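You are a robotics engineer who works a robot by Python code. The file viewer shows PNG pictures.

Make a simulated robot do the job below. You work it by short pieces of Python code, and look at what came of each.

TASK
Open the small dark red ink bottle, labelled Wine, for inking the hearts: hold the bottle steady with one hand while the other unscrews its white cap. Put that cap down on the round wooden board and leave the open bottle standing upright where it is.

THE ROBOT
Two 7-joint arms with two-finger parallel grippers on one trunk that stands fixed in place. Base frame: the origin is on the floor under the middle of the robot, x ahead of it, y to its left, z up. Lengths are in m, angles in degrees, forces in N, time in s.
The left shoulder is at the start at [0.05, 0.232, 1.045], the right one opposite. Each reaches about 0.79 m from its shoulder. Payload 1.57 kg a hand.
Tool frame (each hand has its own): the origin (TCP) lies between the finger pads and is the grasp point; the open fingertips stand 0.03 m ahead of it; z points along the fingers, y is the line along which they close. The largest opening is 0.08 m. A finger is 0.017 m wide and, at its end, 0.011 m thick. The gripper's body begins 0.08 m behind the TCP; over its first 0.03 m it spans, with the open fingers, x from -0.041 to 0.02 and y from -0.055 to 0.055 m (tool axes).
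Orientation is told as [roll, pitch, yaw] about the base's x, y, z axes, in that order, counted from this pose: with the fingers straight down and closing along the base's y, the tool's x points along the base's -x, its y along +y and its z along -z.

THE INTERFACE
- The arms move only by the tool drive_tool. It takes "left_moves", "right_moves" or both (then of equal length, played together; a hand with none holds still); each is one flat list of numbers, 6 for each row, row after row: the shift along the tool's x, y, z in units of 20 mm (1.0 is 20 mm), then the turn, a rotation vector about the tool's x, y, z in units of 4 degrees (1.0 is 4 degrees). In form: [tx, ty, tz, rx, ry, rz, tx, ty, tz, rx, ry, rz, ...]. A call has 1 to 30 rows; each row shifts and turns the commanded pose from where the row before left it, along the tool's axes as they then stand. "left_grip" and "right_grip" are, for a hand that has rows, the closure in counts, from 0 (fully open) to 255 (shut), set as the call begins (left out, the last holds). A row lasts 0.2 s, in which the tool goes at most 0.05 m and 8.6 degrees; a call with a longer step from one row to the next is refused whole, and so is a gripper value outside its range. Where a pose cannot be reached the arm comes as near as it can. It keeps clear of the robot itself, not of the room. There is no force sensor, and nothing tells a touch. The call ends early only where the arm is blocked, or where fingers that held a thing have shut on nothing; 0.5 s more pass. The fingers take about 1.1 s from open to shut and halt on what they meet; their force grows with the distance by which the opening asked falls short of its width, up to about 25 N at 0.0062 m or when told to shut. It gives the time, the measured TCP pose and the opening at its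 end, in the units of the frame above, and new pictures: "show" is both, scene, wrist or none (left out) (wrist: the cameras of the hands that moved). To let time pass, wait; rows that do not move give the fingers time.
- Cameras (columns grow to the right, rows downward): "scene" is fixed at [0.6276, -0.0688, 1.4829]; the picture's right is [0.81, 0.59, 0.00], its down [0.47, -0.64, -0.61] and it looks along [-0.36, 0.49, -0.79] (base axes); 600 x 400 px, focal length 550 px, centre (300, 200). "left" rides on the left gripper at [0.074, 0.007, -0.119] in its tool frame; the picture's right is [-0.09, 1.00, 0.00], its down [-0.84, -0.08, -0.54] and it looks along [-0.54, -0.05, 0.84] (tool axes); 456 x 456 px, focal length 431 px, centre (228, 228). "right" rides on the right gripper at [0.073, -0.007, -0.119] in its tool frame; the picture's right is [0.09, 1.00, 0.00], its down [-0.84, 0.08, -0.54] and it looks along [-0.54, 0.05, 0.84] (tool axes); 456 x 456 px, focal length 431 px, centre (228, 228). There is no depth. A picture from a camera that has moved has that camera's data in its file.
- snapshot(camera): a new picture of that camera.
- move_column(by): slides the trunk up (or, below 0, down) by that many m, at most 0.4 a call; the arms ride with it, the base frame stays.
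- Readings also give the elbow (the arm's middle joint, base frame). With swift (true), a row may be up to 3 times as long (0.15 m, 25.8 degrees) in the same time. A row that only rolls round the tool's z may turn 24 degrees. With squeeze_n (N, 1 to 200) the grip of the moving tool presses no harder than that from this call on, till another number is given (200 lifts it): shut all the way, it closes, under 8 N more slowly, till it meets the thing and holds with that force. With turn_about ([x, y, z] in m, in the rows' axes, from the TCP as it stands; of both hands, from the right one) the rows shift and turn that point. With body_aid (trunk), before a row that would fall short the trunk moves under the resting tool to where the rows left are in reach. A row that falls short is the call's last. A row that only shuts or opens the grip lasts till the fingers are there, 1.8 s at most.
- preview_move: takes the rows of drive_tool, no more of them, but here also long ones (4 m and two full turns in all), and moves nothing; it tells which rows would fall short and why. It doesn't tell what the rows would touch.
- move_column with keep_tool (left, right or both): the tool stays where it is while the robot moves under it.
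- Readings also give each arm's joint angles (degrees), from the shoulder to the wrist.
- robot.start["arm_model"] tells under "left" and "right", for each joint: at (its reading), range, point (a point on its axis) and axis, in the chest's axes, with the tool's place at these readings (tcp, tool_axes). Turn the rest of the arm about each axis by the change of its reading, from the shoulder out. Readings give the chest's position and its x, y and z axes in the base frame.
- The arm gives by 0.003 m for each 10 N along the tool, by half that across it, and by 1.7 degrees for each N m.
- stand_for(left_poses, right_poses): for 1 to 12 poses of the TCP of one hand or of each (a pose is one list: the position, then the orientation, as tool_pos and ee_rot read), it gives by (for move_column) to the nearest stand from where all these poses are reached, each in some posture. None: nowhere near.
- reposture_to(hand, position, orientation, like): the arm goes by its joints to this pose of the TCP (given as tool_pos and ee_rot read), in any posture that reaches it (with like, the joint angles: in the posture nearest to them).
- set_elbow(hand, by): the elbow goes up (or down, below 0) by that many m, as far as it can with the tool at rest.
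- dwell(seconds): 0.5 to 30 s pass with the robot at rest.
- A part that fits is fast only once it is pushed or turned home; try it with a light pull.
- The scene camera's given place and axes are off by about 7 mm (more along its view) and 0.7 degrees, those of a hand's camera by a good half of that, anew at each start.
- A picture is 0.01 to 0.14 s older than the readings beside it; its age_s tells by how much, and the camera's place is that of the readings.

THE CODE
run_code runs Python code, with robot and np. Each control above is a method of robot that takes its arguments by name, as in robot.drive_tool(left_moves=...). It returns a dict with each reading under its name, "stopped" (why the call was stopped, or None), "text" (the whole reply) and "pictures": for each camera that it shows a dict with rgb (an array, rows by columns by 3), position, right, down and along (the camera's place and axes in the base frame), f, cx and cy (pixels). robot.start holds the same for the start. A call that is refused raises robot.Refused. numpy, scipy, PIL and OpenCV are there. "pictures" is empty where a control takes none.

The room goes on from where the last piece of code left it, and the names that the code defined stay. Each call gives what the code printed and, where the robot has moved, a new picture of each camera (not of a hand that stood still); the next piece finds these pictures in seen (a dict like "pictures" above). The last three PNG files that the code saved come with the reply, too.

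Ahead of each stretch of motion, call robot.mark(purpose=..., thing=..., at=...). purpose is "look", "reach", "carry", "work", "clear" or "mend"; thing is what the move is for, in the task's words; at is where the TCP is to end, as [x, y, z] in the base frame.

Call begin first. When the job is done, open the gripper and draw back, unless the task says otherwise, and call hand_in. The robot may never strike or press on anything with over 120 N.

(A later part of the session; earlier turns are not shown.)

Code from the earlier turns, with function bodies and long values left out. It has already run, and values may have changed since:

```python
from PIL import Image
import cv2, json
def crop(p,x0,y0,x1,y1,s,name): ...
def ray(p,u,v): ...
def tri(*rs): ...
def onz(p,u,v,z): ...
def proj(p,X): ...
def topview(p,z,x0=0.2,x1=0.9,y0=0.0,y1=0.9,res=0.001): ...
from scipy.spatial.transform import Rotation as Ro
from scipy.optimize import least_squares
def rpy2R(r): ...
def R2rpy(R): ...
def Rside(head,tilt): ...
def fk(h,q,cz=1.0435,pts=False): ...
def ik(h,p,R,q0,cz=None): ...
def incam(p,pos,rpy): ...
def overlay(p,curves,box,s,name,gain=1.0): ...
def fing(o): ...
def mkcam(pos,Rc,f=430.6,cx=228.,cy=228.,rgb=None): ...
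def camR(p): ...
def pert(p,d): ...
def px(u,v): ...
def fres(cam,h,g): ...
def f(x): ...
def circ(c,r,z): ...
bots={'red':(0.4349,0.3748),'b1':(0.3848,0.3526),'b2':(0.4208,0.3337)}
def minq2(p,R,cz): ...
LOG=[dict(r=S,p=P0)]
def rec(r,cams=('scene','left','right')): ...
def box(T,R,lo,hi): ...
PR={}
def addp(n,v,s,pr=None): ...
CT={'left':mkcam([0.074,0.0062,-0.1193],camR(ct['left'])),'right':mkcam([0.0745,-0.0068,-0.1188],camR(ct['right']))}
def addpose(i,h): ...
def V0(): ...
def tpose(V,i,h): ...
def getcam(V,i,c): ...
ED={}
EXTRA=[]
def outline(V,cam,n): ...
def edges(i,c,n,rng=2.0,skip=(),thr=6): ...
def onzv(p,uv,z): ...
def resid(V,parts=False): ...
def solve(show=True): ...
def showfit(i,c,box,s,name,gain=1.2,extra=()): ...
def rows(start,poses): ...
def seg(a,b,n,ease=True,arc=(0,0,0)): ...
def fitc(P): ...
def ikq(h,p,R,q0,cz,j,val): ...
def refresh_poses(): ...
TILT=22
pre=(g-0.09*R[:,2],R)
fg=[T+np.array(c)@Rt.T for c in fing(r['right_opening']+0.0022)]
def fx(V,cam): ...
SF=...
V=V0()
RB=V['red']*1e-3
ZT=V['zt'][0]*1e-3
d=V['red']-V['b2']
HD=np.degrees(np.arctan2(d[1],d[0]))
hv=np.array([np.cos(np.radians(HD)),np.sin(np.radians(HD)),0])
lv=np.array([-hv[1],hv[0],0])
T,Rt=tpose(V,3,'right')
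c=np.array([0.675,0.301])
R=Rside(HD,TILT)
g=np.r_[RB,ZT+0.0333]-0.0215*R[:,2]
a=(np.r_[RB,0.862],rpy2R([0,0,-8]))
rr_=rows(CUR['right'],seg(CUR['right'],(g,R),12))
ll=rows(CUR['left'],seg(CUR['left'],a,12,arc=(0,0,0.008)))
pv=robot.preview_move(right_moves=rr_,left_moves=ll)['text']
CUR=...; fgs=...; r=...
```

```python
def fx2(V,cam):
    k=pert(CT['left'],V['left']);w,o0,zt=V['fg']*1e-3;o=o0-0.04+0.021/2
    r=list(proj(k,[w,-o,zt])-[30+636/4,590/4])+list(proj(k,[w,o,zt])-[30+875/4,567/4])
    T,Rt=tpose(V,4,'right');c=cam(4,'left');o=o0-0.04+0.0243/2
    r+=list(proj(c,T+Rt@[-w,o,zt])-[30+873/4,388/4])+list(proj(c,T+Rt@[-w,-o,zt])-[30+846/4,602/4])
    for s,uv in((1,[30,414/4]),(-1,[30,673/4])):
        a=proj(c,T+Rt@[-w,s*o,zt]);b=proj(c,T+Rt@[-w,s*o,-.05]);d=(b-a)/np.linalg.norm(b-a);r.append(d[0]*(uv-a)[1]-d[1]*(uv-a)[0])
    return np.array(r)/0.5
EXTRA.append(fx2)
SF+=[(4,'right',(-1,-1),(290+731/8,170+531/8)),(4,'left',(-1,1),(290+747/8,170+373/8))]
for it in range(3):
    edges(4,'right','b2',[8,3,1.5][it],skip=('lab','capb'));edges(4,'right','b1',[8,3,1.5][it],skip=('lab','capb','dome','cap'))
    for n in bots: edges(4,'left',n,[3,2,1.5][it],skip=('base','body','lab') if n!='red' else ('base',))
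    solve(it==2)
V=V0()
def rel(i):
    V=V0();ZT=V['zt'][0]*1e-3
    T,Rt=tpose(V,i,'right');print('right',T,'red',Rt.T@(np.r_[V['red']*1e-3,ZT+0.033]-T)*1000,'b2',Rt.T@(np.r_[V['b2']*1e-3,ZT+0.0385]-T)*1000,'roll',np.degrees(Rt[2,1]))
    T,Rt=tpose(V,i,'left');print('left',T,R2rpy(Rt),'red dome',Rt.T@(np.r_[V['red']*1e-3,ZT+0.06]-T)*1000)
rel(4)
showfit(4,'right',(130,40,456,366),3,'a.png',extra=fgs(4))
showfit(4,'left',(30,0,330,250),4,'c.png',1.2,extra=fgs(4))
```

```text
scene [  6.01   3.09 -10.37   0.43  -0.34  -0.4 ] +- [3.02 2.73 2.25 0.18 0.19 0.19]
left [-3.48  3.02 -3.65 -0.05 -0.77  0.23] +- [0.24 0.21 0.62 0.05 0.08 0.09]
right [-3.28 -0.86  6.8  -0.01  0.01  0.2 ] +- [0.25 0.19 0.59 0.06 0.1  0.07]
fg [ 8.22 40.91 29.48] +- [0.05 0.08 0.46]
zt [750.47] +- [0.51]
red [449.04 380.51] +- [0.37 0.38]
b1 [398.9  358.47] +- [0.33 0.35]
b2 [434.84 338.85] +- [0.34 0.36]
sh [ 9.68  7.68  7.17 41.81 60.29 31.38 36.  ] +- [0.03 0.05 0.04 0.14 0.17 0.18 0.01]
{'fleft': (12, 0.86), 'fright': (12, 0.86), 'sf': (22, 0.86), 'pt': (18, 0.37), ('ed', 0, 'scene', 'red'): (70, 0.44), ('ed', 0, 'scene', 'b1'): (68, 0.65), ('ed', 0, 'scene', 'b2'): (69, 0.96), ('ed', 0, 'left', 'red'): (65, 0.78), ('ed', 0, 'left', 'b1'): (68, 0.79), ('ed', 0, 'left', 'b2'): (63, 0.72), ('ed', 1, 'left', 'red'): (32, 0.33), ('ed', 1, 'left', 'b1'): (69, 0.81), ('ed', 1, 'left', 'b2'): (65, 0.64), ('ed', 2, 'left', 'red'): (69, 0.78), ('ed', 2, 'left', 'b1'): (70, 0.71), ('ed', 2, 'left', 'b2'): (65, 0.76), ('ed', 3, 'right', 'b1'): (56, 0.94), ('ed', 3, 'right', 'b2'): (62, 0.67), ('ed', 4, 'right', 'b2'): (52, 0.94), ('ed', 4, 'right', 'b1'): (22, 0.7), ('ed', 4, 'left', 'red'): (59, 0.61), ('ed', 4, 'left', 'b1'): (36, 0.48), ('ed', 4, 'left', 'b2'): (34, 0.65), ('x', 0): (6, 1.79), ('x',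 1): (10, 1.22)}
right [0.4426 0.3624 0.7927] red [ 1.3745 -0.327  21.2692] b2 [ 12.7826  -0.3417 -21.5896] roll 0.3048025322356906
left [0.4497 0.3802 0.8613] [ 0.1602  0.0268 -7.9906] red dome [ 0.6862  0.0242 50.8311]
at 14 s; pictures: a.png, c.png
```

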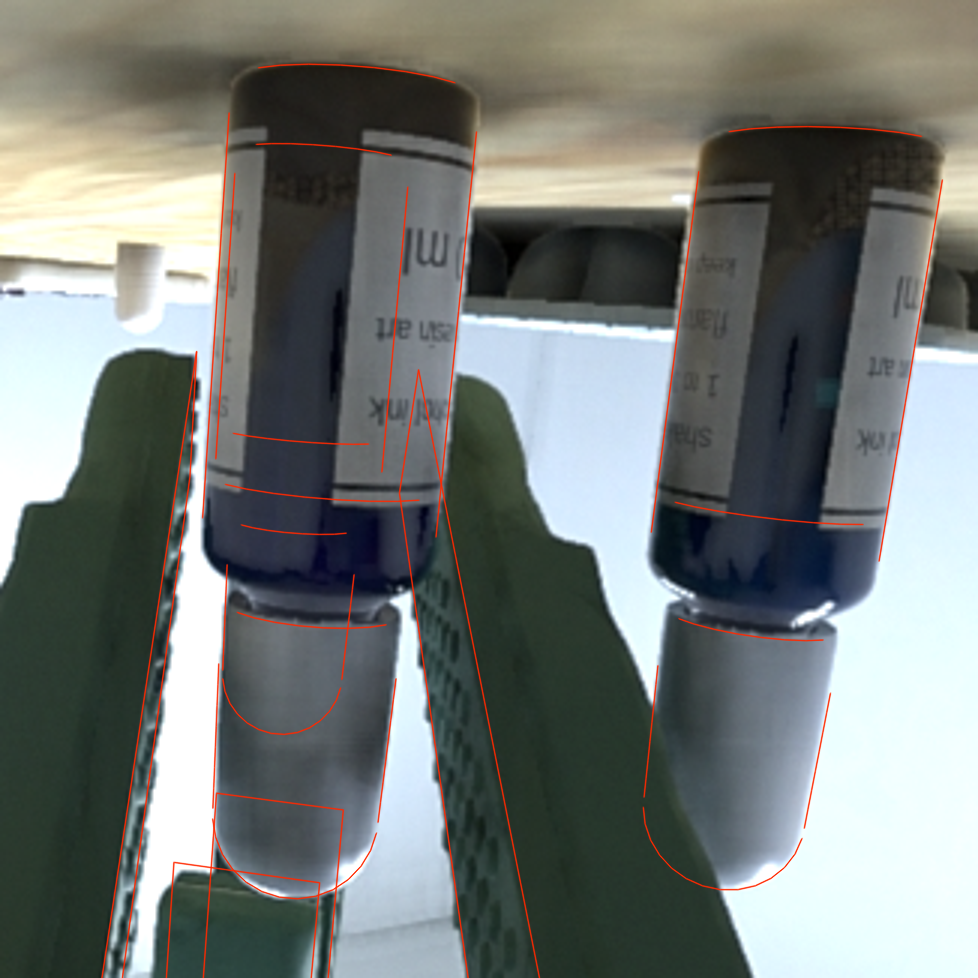

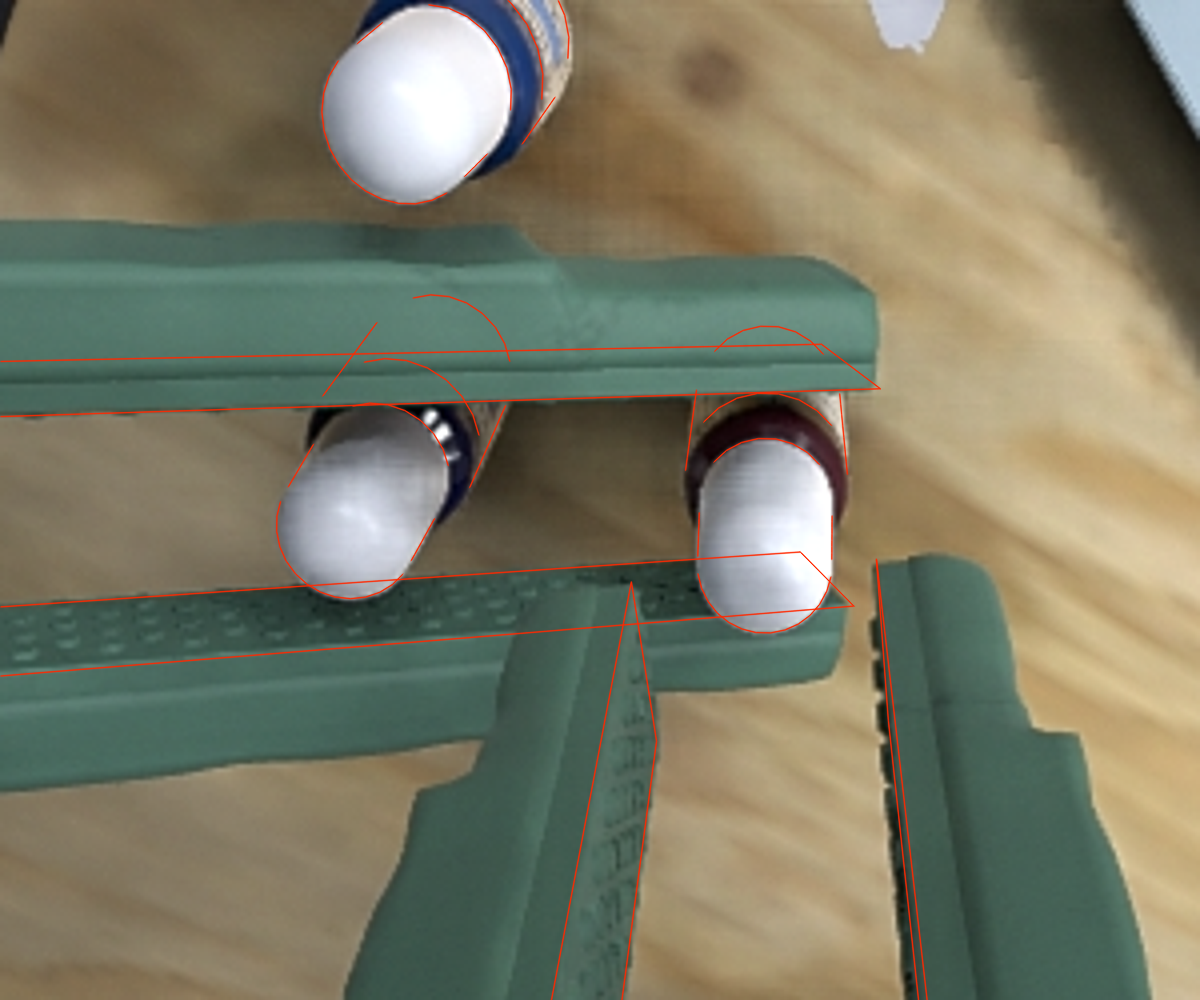

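```python
V=V0();ZT=V['zt'][0]*1e-3;RB=V['red']*1e-3
CUR={h:tpose(V,4,h) for h in('left','right')}
g2=(CUR['right'][0]+[0,0,-0.0014]-0.0003*lv,CUR['right'][1])
b=(np.r_[RB,ZT+0.0528+0.0297],rpy2R([0,0,-10]))
robot.mark(purpose='reach',thing='white cap of the Wine bottle',at=[float(v) for v in b[0]])
r=robot.drive_tool(right_moves=rows(CUR['right'],seg(CUR['right'],g2,2)+[g2]*3),left_moves=rows(CUR['left'],seg(CUR['left'],b,5)))
print(r['stopped']);CUR={'right':g2,'left':b}
if r['stopped'] is None:
    robot.mark(purpose='reach',thing='dark red Wine ink bottle',at=[float(v) for v in g2[0]])
    r=robot.drive_tool(right_moves=[0]*6,right_grip=255,squeeze_n=21)
p=rec(r);addpose(5,'right');addpose(5,'left');refresh_poses();print(g2[0],b[0])
showfit(5,'right',(130,40,456,366),3,'a.png')
showfit(5,'scene',(310,190,410,290),9,'b.png')
showfit(5,'left',(60,0,330,250),4,'c.png',1.2)
```

```text
None
5 clock: 15.7
left_tool_pos: [0.4495, 0.3788, 0.8328]
left_ee_rot: [-0.3, -0.3, -10.1]
left_opening: 0.021
left_joint angles: [124.6, 60.9, -111.4, 87.4, -74.0, 99.6, -165.2]
left_elbow: [0.1853, 0.4801, 0.9879]
right_tool_pos: [0.4431, 0.3623, 0.7904]
right_ee_rot: [0.8, -68.0, 70.4]
right_opening: 0.0183
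right_joint angles: [90.0, -23.2, -98.1, 57.3, -114.1, 17.4, -149.0]
right_elbow: [0.3144, -0.0996, 0.8995]
right joints allow a turn about the tool's z of: [340.0, -30.0]
trunk travel left (down, up): [-0.073, 0.369]
chest position: [0.0001, 0.0006, 0.9043]
chest axes: [[1.0, 0.0, 0.0], [0.0, 1.0, 0.0], [0.0, 0.0, 1.0]]
[0.4428 0.3623 0.7913] [0.449  0.3805 0.833 ]
at 16 s; pictures: scene, right, left, a.png, b.png, c.png
```

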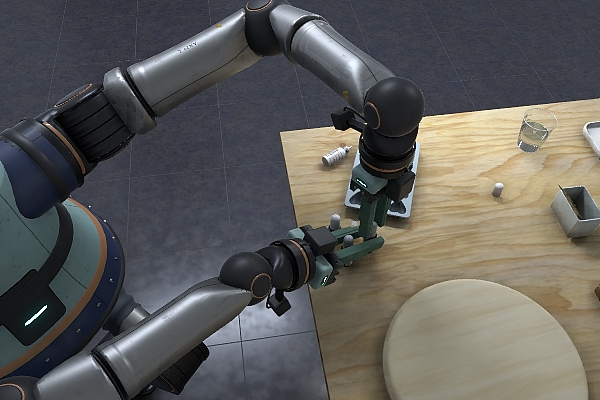

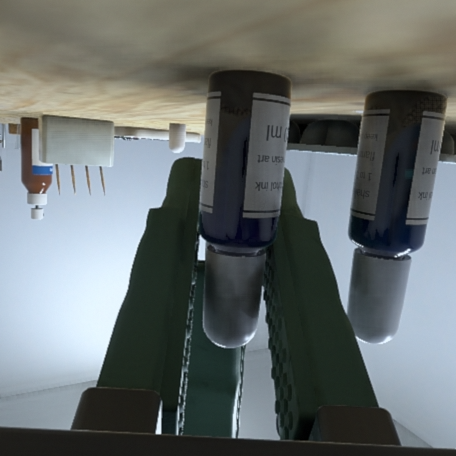

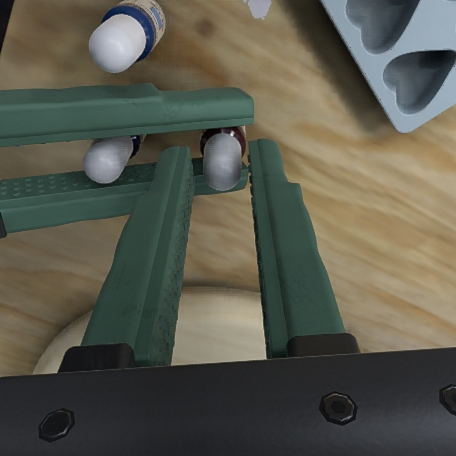

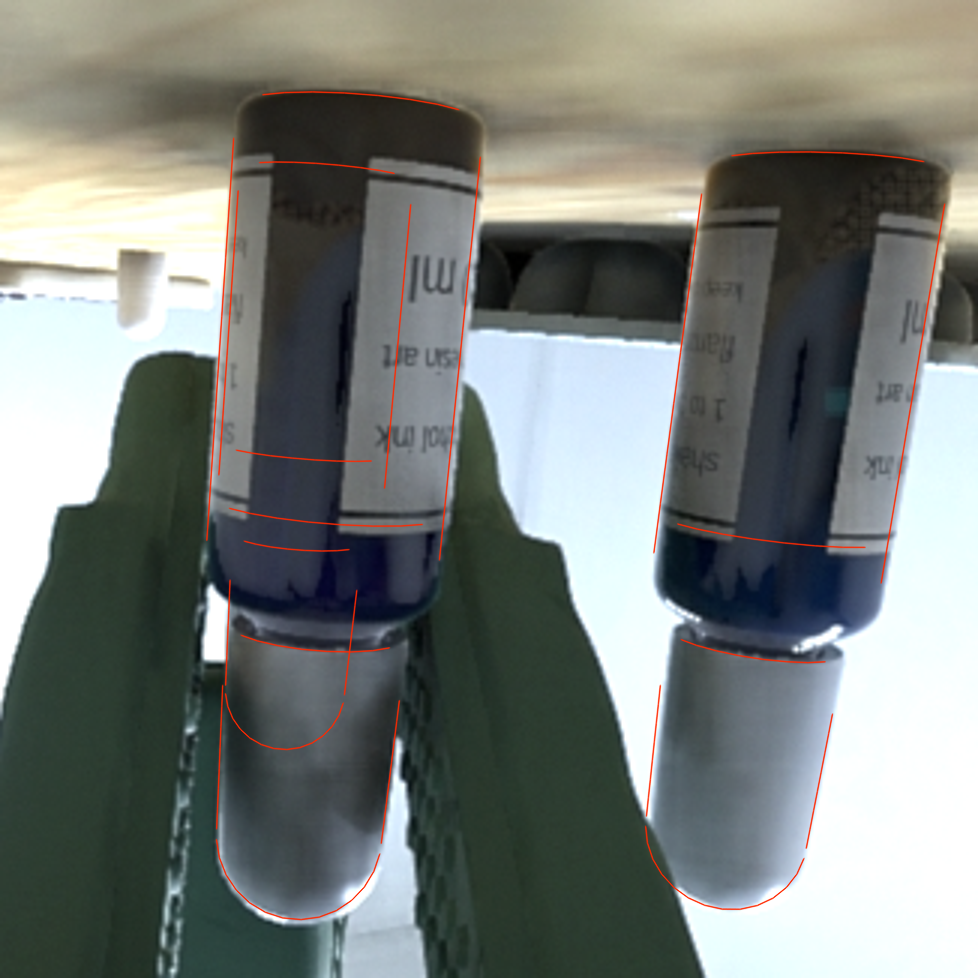

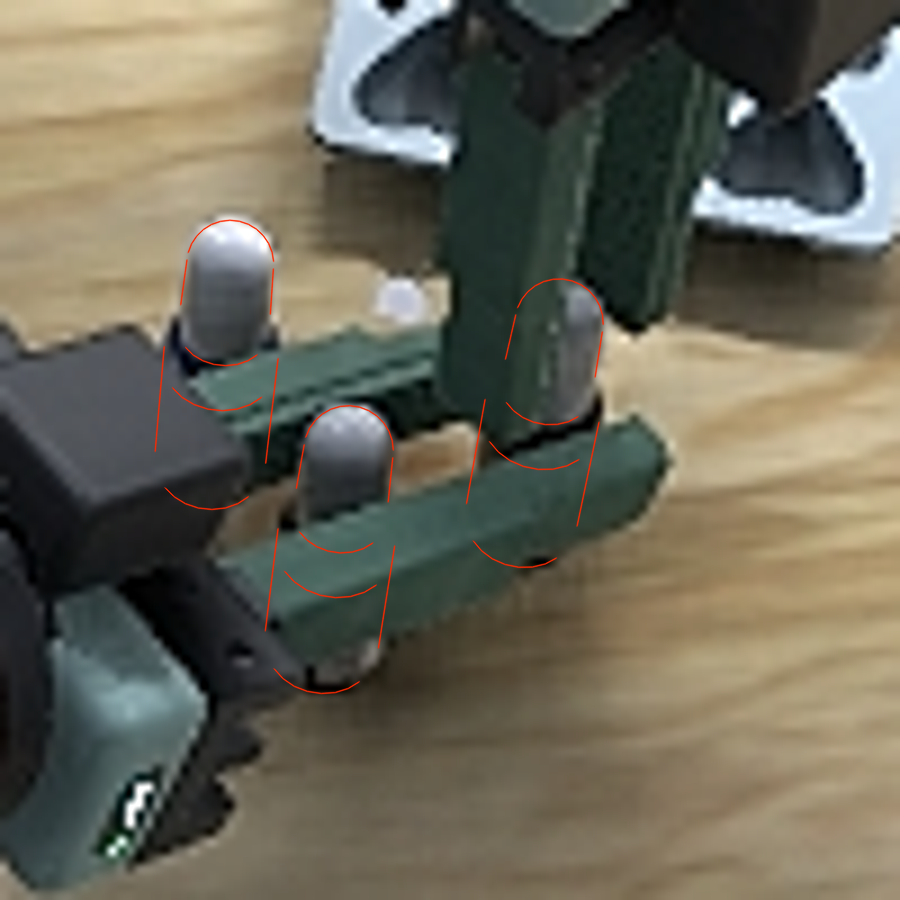

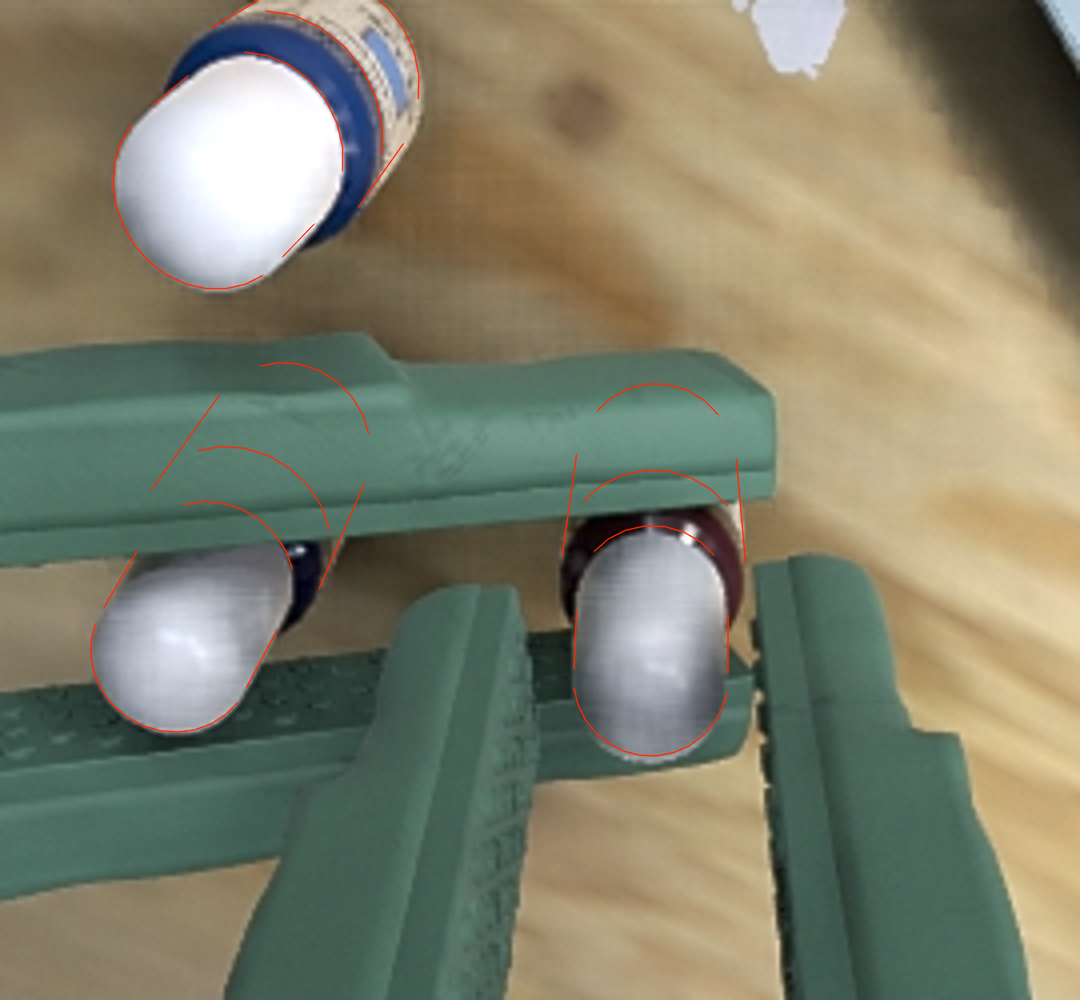

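```python
def fit_one(i,c,n,skip=(),rngs=(4,2,1.5),dz=False):
    # place of one bottle's cap as this one picture shows it
    keep=PR[n][0].copy();kz=PR['zt'][0].copy()
    for rg in rngs:
        edges(i,c,n,rg,skip=skip);E=ED.pop((i,c,n));V=V0();cam=getcam(V,i,c)
        def f(x):
            W=dict(V);W[n]=x[:2]
            if dz:W['zt']=x[2:3]
            O=outline(W,cam,n);return np.concatenate([(((proj(cam,O[k])-q)*nr).sum(1))[ok] for k,(ok,q,nr) in E.items()])
        s=least_squares(f,np.r_[PR[n][0],PR['zt'][0]] if dz else PR[n][0],loss='soft_l1',f_scale=0.5);PR[n][0]=s.x[:2].copy()
        if dz:PR['zt'][0]=s.x[2:3].copy()
    PR[n][0]=keep;PR['zt'][0]=kz;return s.x,float(np.std(s.fun))
V=V0()
for n in bots: x,e=fit_one(5,'left',n,skip=('base','body','lab')+(('capb',) if n=='b2' else ()));print(n,x-V[n],e)
x,e=fit_one(5,'left','red',skip=('base','body','lab'));T,Rt=tpose(V,5,'left');off=Rt.T@(np.r_[x*1e-3,ZT+0.057]-T);print('cap in tool',off*1000,T,R2rpy(Rt))
print(fk('left',r['left_joint angles'],0.9046)[0],fk('left',LOG[4]['r']['left_joint angles'],0.9046)[0])
print(fit_one(5,'right','b2',skip=('lab','capb'),dz=True),V['b2'],V['zt']);rel(5)
```

```text
red [ 0.6838 -0.3753] 0.4121611312958442
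b1 [0.2524 0.0369] 0.3110004675160725
b2 [ 0.2147 -0.0002] 0.21617441084005348
cap in tool [ 0.2113  0.6744 25.5736] [0.4497 0.3796 0.833 ] [ -0.276   -0.3019 -10.0535]
[0.4486 0.3794 0.8343] [0.4489 0.38   0.8614]
(array([434.4209, 337.8606, 750.5207]), 0.5989751368253221) [434.8412 338.8506] [750.4695]
right [0.443  0.3623 0.7909] red [-0.3142  0.1652 20.5287] b2 [ 11.0767   0.1319 -22.3347] roll 0.2706791399708168
left [0.4497 0.3796 0.833 ] [ -0.276   -0.3019 -10.0535] red dome [ 0.9344  0.9101 22.5685]
at 16 s; pictures: none, as the robot has not moved
```

```python
robot.mark(purpose='reach',thing='white cap of the Wine bottle',at=[float(v) for v in b[0]])
r=robot.drive_tool(left_moves=[0.01,0.03,0,0,0,0]+[0]*6,left_grip=255);print(r['left_opening'],r['stopped'])
pc=robot.snapshot(camera='left')['pictures']['left'];overlay(pc,[],(140,80,300,220),6,'a.png',1.3)
robot.mark(purpose='work',thing='white cap of the Wine bottle',at=[float(v) for v in b[0]+[0,0,0.002]])
def twist(angs,pitch=0.002):
    m=[]
    for a_ in angs:m+=[0,0,-pitch*a_/360/0.02,0,0,-a_/4]
    try:return robot.drive_tool(left_moves=m)
    except robot.Refused as e:
        print('refused',e);m=[];slow=[a_ for a_ in angs if a_<=8.5]
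        for a_ in angs:m+=[0,0,(-pitch*sum(angs)/360/0.02/len(slow) if a_<=8.5 else 0),0,0,-a_/4]
        return robot.drive_tool(left_moves=m)
if 0.010<r['left_opening']<0.017: r=twist([5,8,14,18,18,14,8])
p=rec(r);addpose(6,'right');addpose(6,'left');refresh_poses()
showfit(6,'scene',(310,190,410,290),9,'b.png')
showfit(6,'left',(120,0,330,220),5,'c.png',1.4)
```

```text
0.0133 None
6 clock: 18.5
left_tool_pos: [0.448, 0.3796, 0.834]
left_ee_rot: [-0.3, 0.1, 74.9]
left_opening: 0.0133
left_joint angles: [128.4, 60.1, -116.9, 87.4, -72.1, 97.8, -80.9]
left_elbow: [0.185, 0.4759, 0.9984]
right_tool_pos: [0.4434, 0.3614, 0.7898]
right_ee_rot: [0.8, -67.8, 70.6]
right_opening: 0.0183
right_joint angles: [90.0, -23.2, -98.1, 57.4, -114.1, 17.5, -148.9]
right_elbow: [0.315, -0.0969, 0.9036]
left joints allow a turn about the tool's z of: [90.0, -260.0]
trunk travel left (down, up): [-0.073, 0.369]
chest position: [0.0001, 0.0006, 0.9048]
chest axes: [[1.0, 0.0, 0.0], [0.0, 1.0, 0.0], [0.0, 0.0, 1.0]]
at 18 s; pictures: scene, left, a.png, b.png, c.png
```

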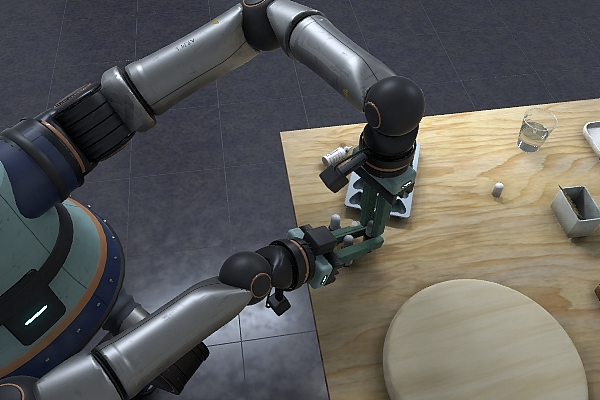

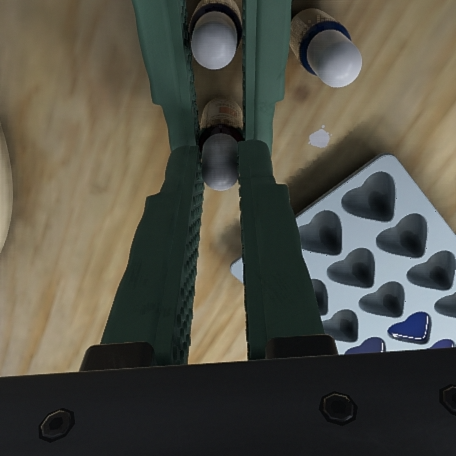

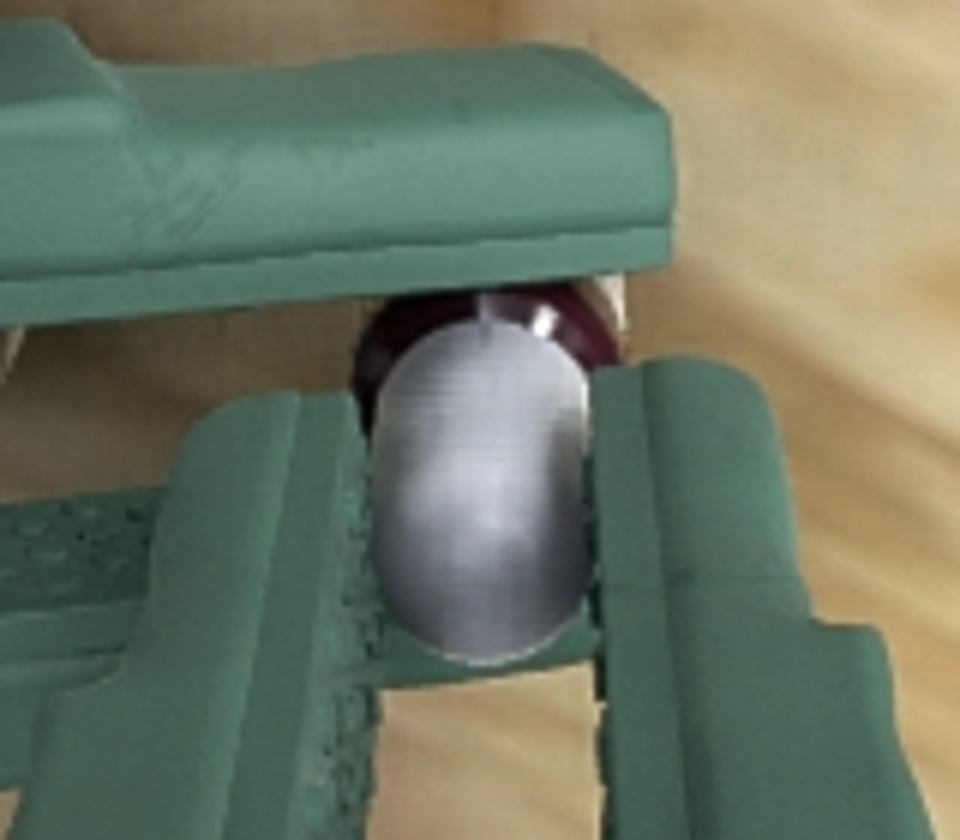

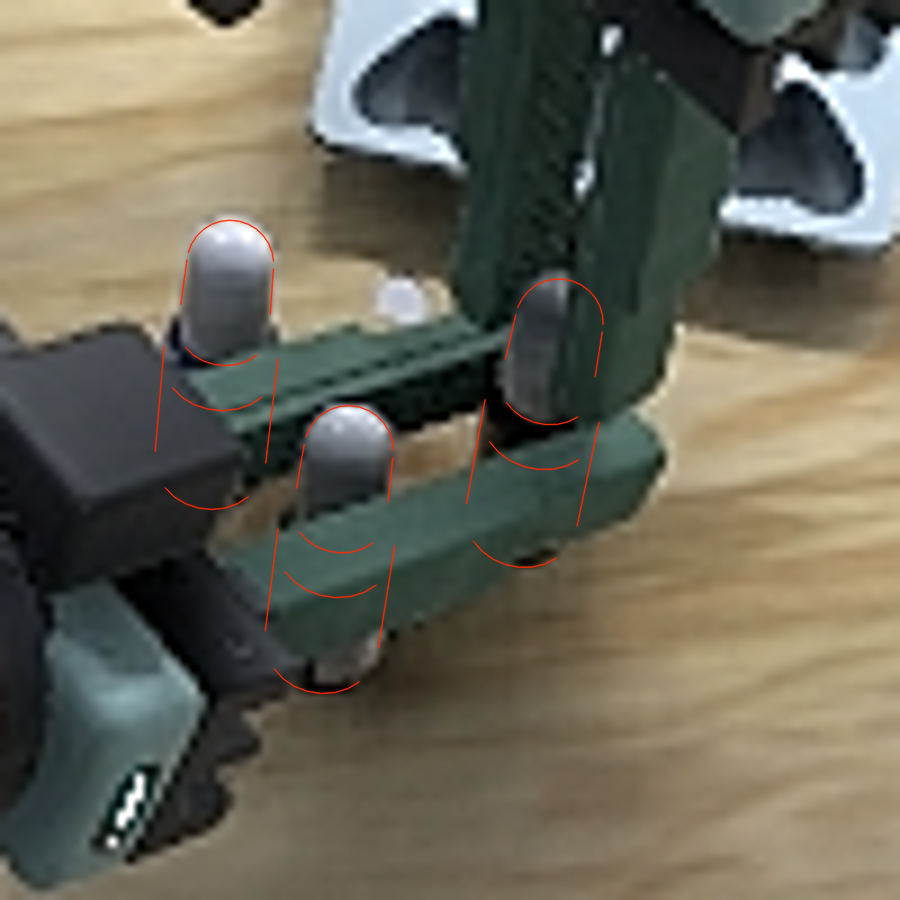

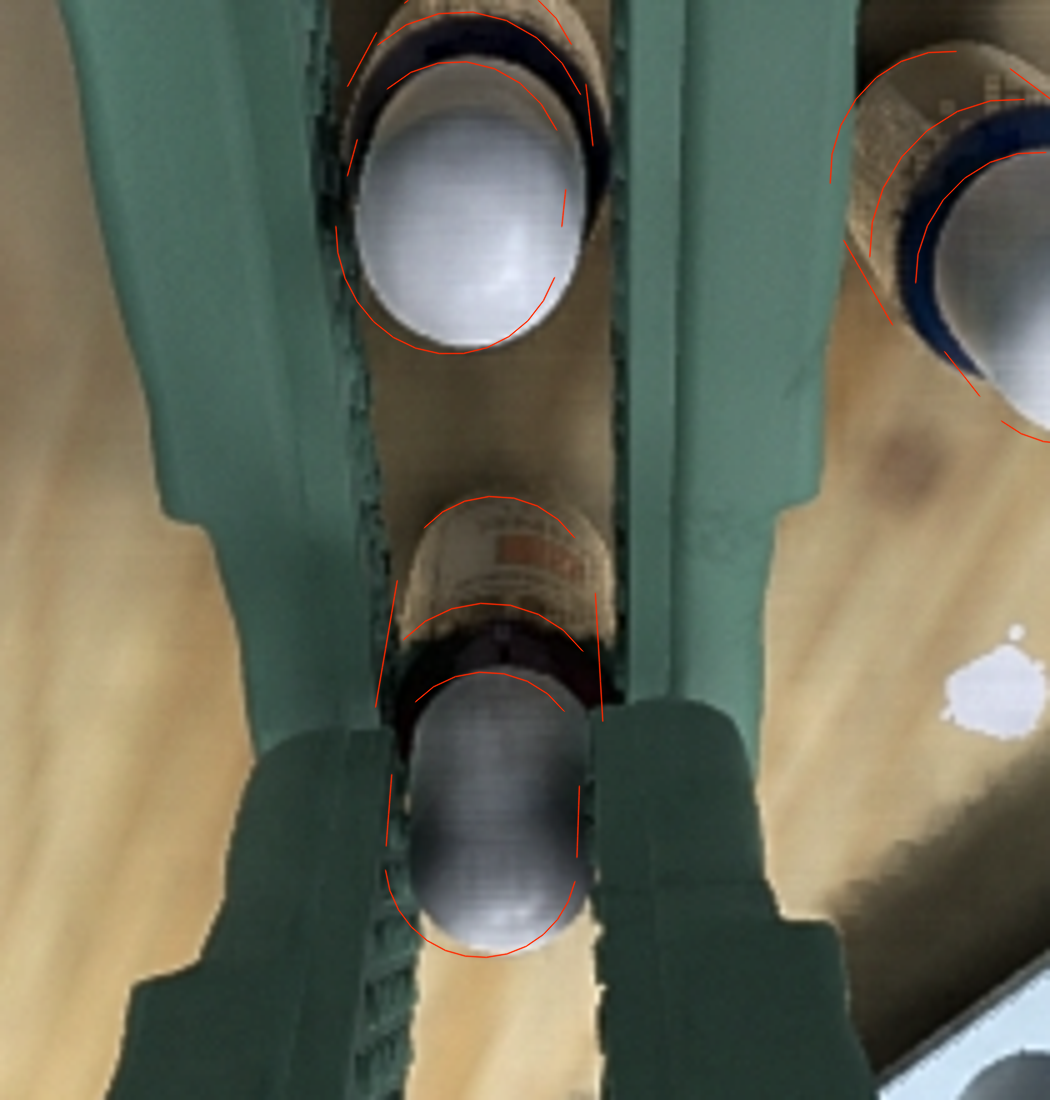

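```python
r=twist([8,16]+[22]*9+[16,8])
p=rec(r);addpose(7,'right');addpose(7,'left');refresh_poses()
showfit(7,'right',(130,40,456,366),3,'a.png')
showfit(7,'scene',(330,195,410,275),12,'b.png',1.5)
showfit(7,'left',(120,40,330,260),5,'c.png',1.4)
```

```text
7 clock: 21.4
left_tool_pos: [0.4495, 0.3799, 0.8363]
left_ee_rot: [-0.3, -0.4, -39.0]
left_opening: 0.0133
left_joint angles: [136.1, 57.3, -128.8, 86.9, -66.8, 93.1, 163.2]
left_elbow: [0.1802, 0.4702, 1.0217]
right_tool_pos: [0.4428, 0.3621, 0.7904]
right_ee_rot: [0.8, -68.0, 70.4]
right_opening: 0.0183
right_joint angles: [89.8, -23.2, -98.2, 57.2, -114.3, 17.4, -148.9]
right_elbow: [0.311, -0.0986, 0.9011]
left joints allow a turn about the tool's z of: [330.0, -10.0]
trunk travel left (down, up): [-0.073, 0.369]
chest position: [0.0001, -0.0012, 0.9063]
chest axes: [[1.0, 0.0, 0.0001], [0.0, 1.0, 0.0002], [-0.0001, -0.0002, 1.0]]
at 21 s; pictures: scene, left, a.png, b.png, c.png
```

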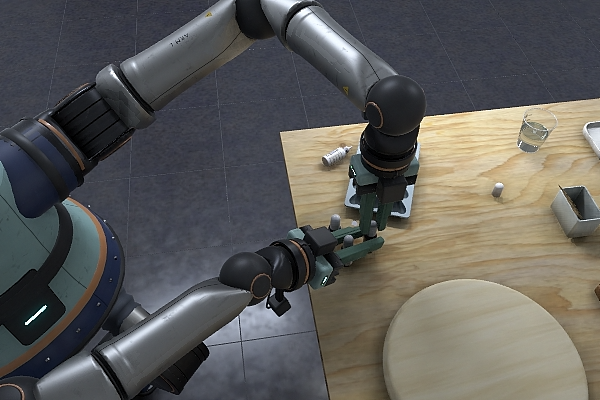

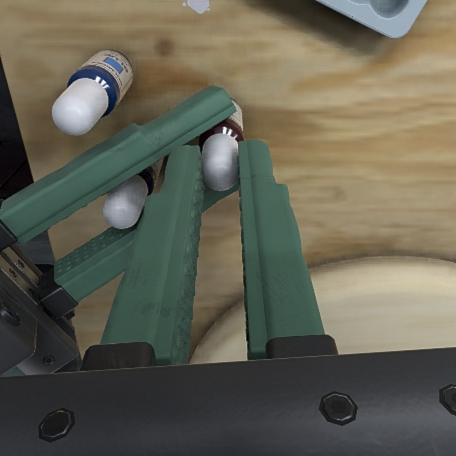

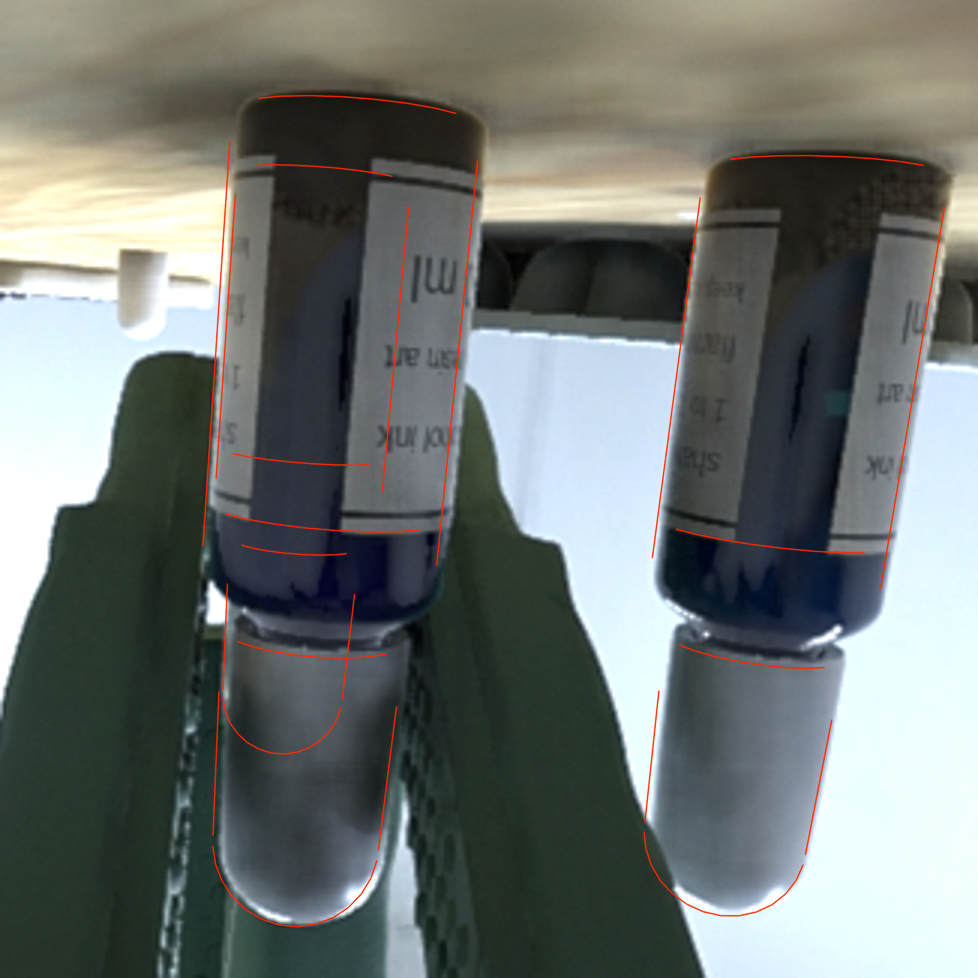

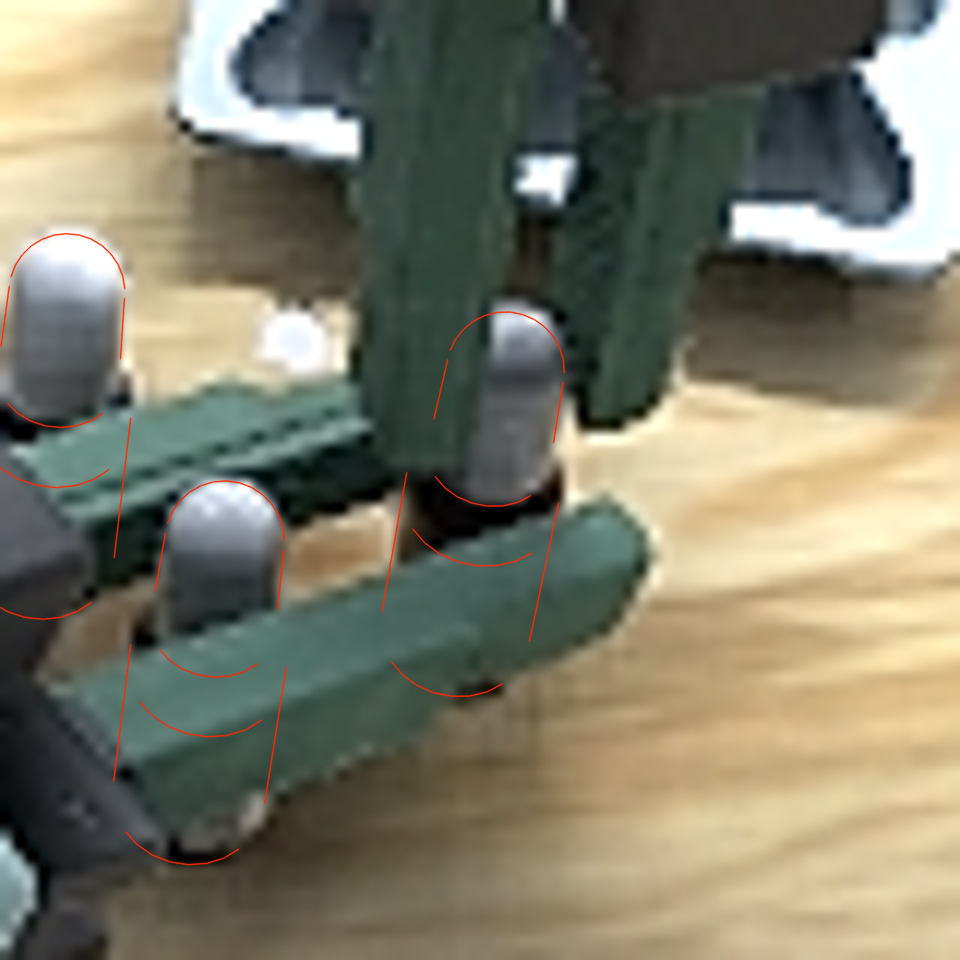

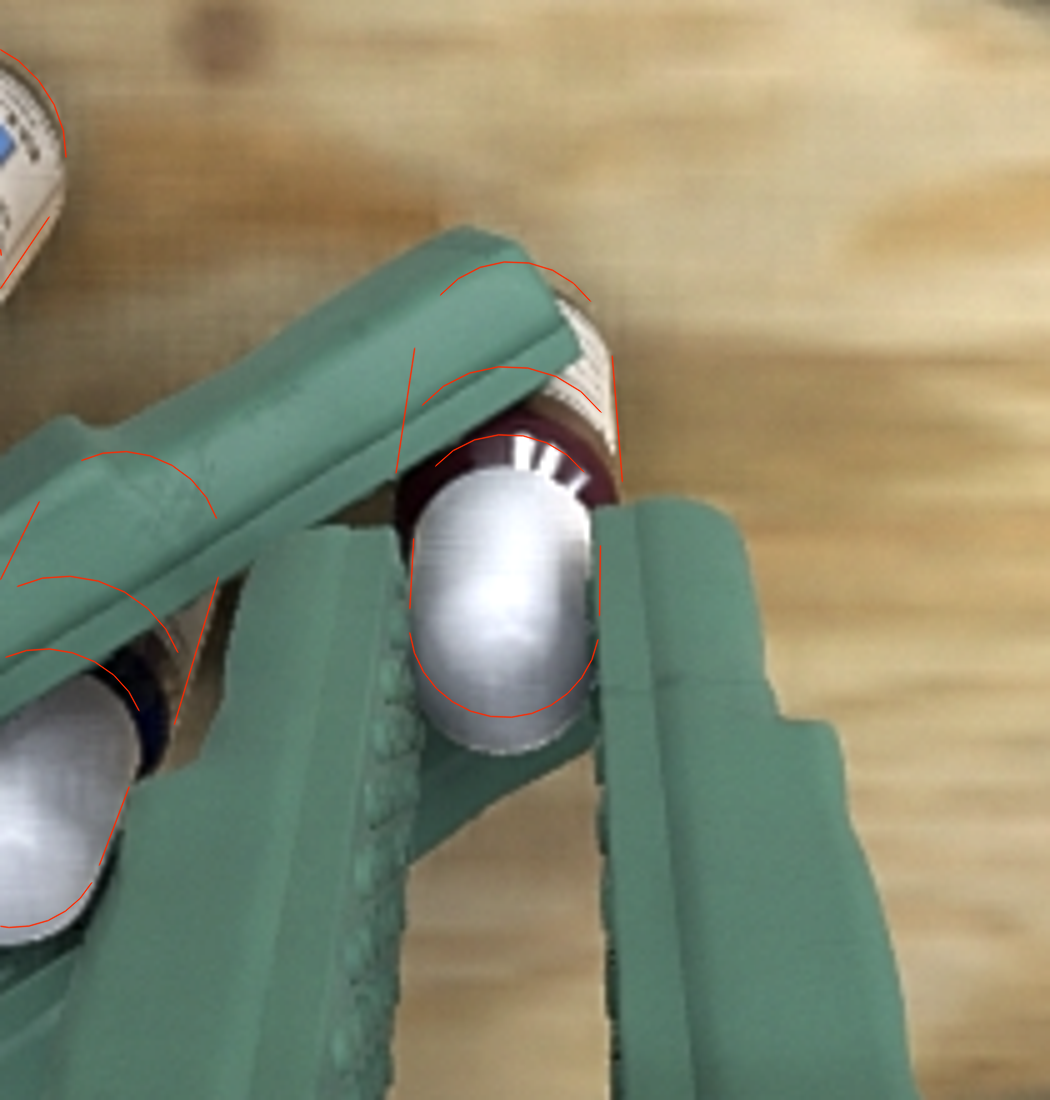

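```python
robot.mark(purpose='work',thing='white cap of the Wine bottle',at=[0.4495,0.380,0.8385])
r=robot.drive_tool(left_moves=[0,0,-0.075,0,0,0]*2)
p=rec(r);addpose(8,'right');addpose(8,'left');refresh_poses()
def shift(i,j,c,box):
    x0,y0,x1,y1=box;g=lambda k:cv2.GaussianBlur(np.asarray(LOG[k]['p'][c]['rgb'],np.float32).mean(2),(0,0),0.8)
    A,B_=g(i),g(j);t=A[y0:y1,x0:x1];m=cv2.matchTemplate(B_,t,cv2.TM_CCOEFF_NORMED);_,_,_,l=cv2.minMaxLoc(m)
    W=np.array([[1,0,l[0]],[0,1,l[1]]],np.float32);cc,W=cv2.findTransformECC(t,B_,W,cv2.MOTION_TRANSLATION,(3,50,1e-5),None,1);return W[:,2]-[x0,y0],round(cc,3)
for i,j in((5,6),(5,7),(7,8)):print(i,j,'b2 in right cam',shift(i,j,'right',(195,60,300,160)))
print('cap in left cam',shift(7,8,'left',(203,160,242,196)),'right finger',shift(7,8,'left',(190,80,232,112)),'b1',shift(7,8,'left',(45,45,140,140)))
def pair(c,box,s,ids,name,gain=1.3):
    ims=[np.array(Image.fromarray(np.clip(np.asarray(LOG[i]['p'][c]['rgb'])*gain,0,255).astype(np.uint8)).crop(box).resize(((box[2]-box[0])*s,(box[3]-box[1])*s),Image.BICUBIC)) for i in ids]
    Image.fromarray(np.hstack(ims)).save(name)
pair('left',(180,70,265,205),7,(7,8),'a.png');pair('scene',(350,205,395,260),12,(7,8),'b.png',1.6)
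```

```text
8 clock: 22.0
left_tool_pos: [0.4478, 0.3806, 0.8353]
left_ee_rot: [-0.4, -0.4, -39.0]
left_opening: 0.0133
left_joint angles: [136.2, 57.3, -128.7, 86.8, -66.8, 93.3, 163.0]
left_elbow: [0.1782, 0.4707, 1.02]
right_tool_pos: [0.4427, 0.3635, 0.7912]
right_ee_rot: [0.8, -68.1, 70.5]
right_opening: 0.0183
right_joint angles: [89.9, -23.2, -98.1, 57.2, -114.5, 17.4, -148.8]
right_elbow: [0.311, -0.0968, 0.9004]
left joints allow a turn about the tool's z of: [330.0, -10.0]
trunk travel left (down, up): [-0.073, 0.369]
chest position: [0.0001, -0.0011, 0.9063]
chest axes: [[1.0, 0.0, -0.0001], [0.0, 1.0, 0.0001], [0.0001, -0.0001, 1.0]]
5 6 b2 in right cam (array([-3.1199, -0.769 ]), 0.996)
5 7 b2 in right cam (array([0.8016, 0.0135]), 0.988)
7 8 b2 in right cam (array([-0.6838, -3.2003]), 0.989)
cap in left cam (array([ 0.011 , -0.0383]), 1.0) right finger (array([-0.0562,  0.0298]), 0.998) b1 (array([0.2125, 0.5206]), 0.999)
at 22 s; pictures: scene, a.png, b.png
```

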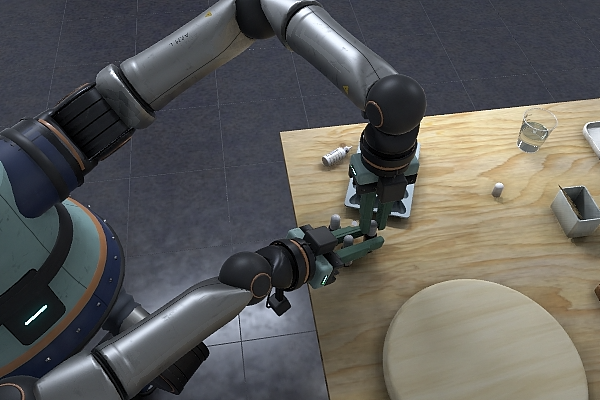

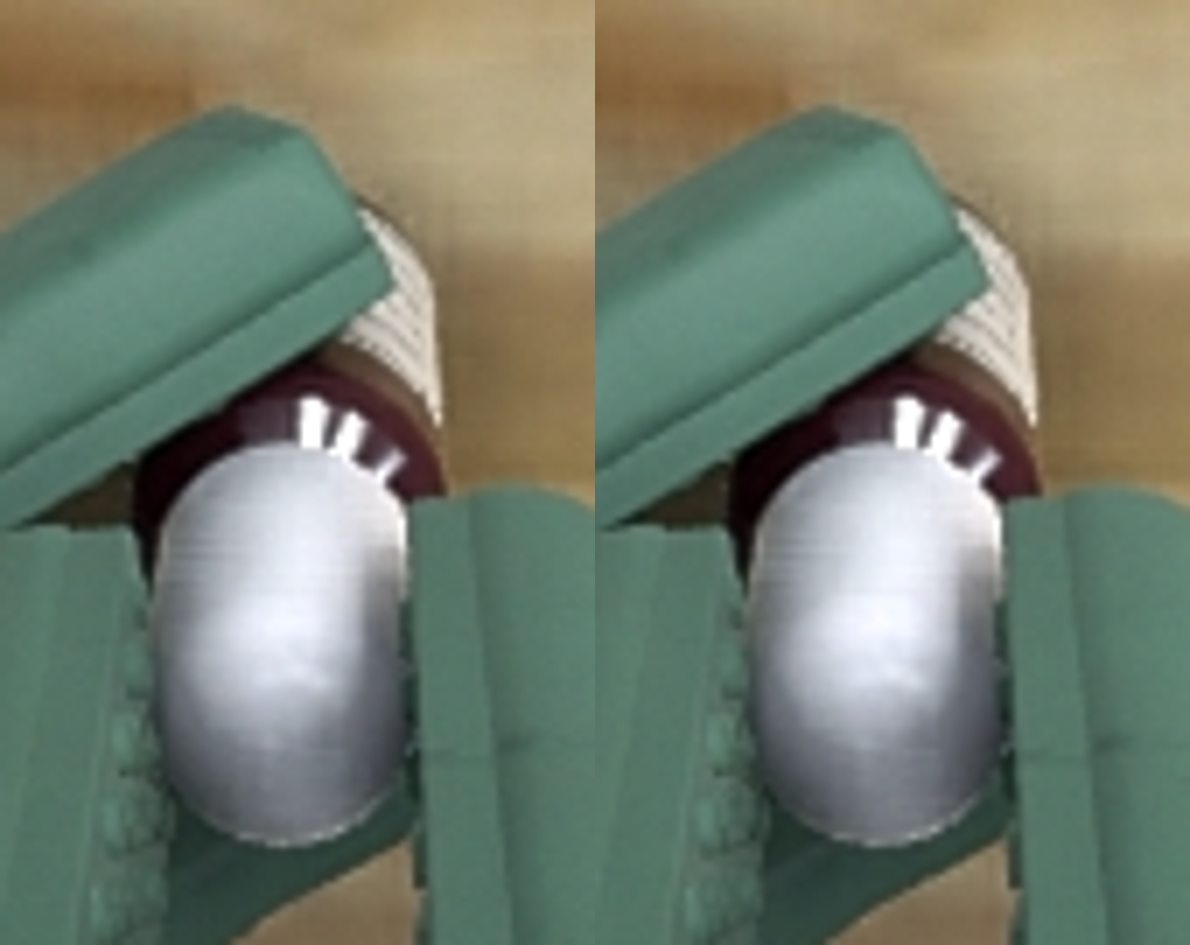

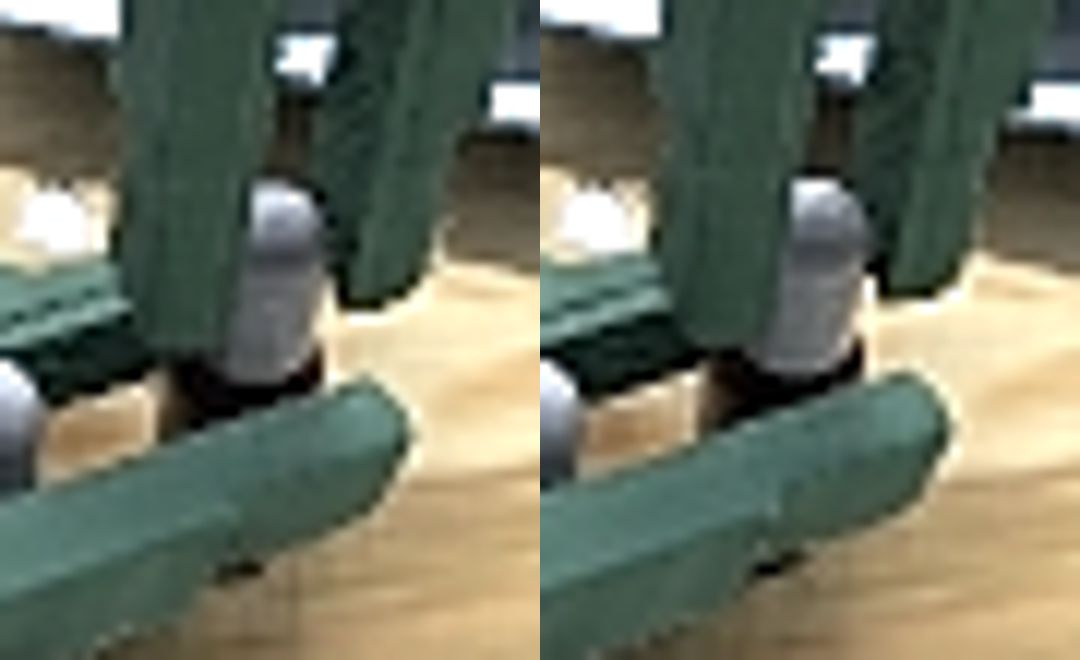

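```python
robot.mark(purpose='work',thing='white cap of the Wine bottle',at=[0.4495,0.380,0.834])
r=robot.drive_tool(left_moves=[0,0,0.15,0,0,0])
angs=[4,14]+[23]*13+[14];print(sum(angs));m=[0]*6
for a_ in angs:m+=[0,0,0.0008*a_/331/0.02,0,0,a_/4]
r=robot.drive_tool(left_moves=m,left_grip=190)
p=rec(r);addpose(9,'right');addpose(9,'left');refresh_poses()
print(shift(5,9,'right',(195,60,300,160)),'cap',shift(5,9,'left',(200,160,246,196)),'b1',shift(5,9,'left',(85,5,170,80)),'rf',shift(5,9,'left',(200,85,260,126)))
pair('left',(160,70,290,210),5,(5,9),'a.png');pair('scene',(350,205,395,260),12,(5,9),'b.png',1.6)
```

```text
331
9 clock: 26.5
left_tool_pos: [0.449, 0.3817, 0.8345]
left_ee_rot: [-0.2, -0.1, -10.2]
left_opening: 0.02
left_joint angles: [120.0, 61.5, -105.2, 87.0, -76.3, 102.0, -165.2]
left_elbow: [0.1894, 0.4838, 0.9778]
right_tool_pos: [0.4418, 0.3614, 0.7891]
right_ee_rot: [0.7, -67.9, 70.5]
right_opening: 0.0183
right_joint angles: [89.8, -23.1, -98.1, 57.4, -114.6, 17.4, -148.6]
right_elbow: [0.3115, -0.0965, 0.9003]
left joints allow a turn about the tool's z of: [0.0, -340.0]
trunk travel left (down, up): [-0.073, 0.369]
chest position: [0.0001, -0.0011, 0.9063]
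chest axes: [[1.0, 0.0, 0.0], [0.0, 1.0, 0.0], [0.0, 0.0, 1.0]]
(array([-0.4873,  0.0736]), 0.999) cap (array([-4.2006,  1.205 ]), 0.972) b1 (array([-4.8192,  1.4945]), 0.997) rf (array([-5.1772,  0.7382]), 0.991)
at 27 s; pictures: scene, left, a.png, b.png
```

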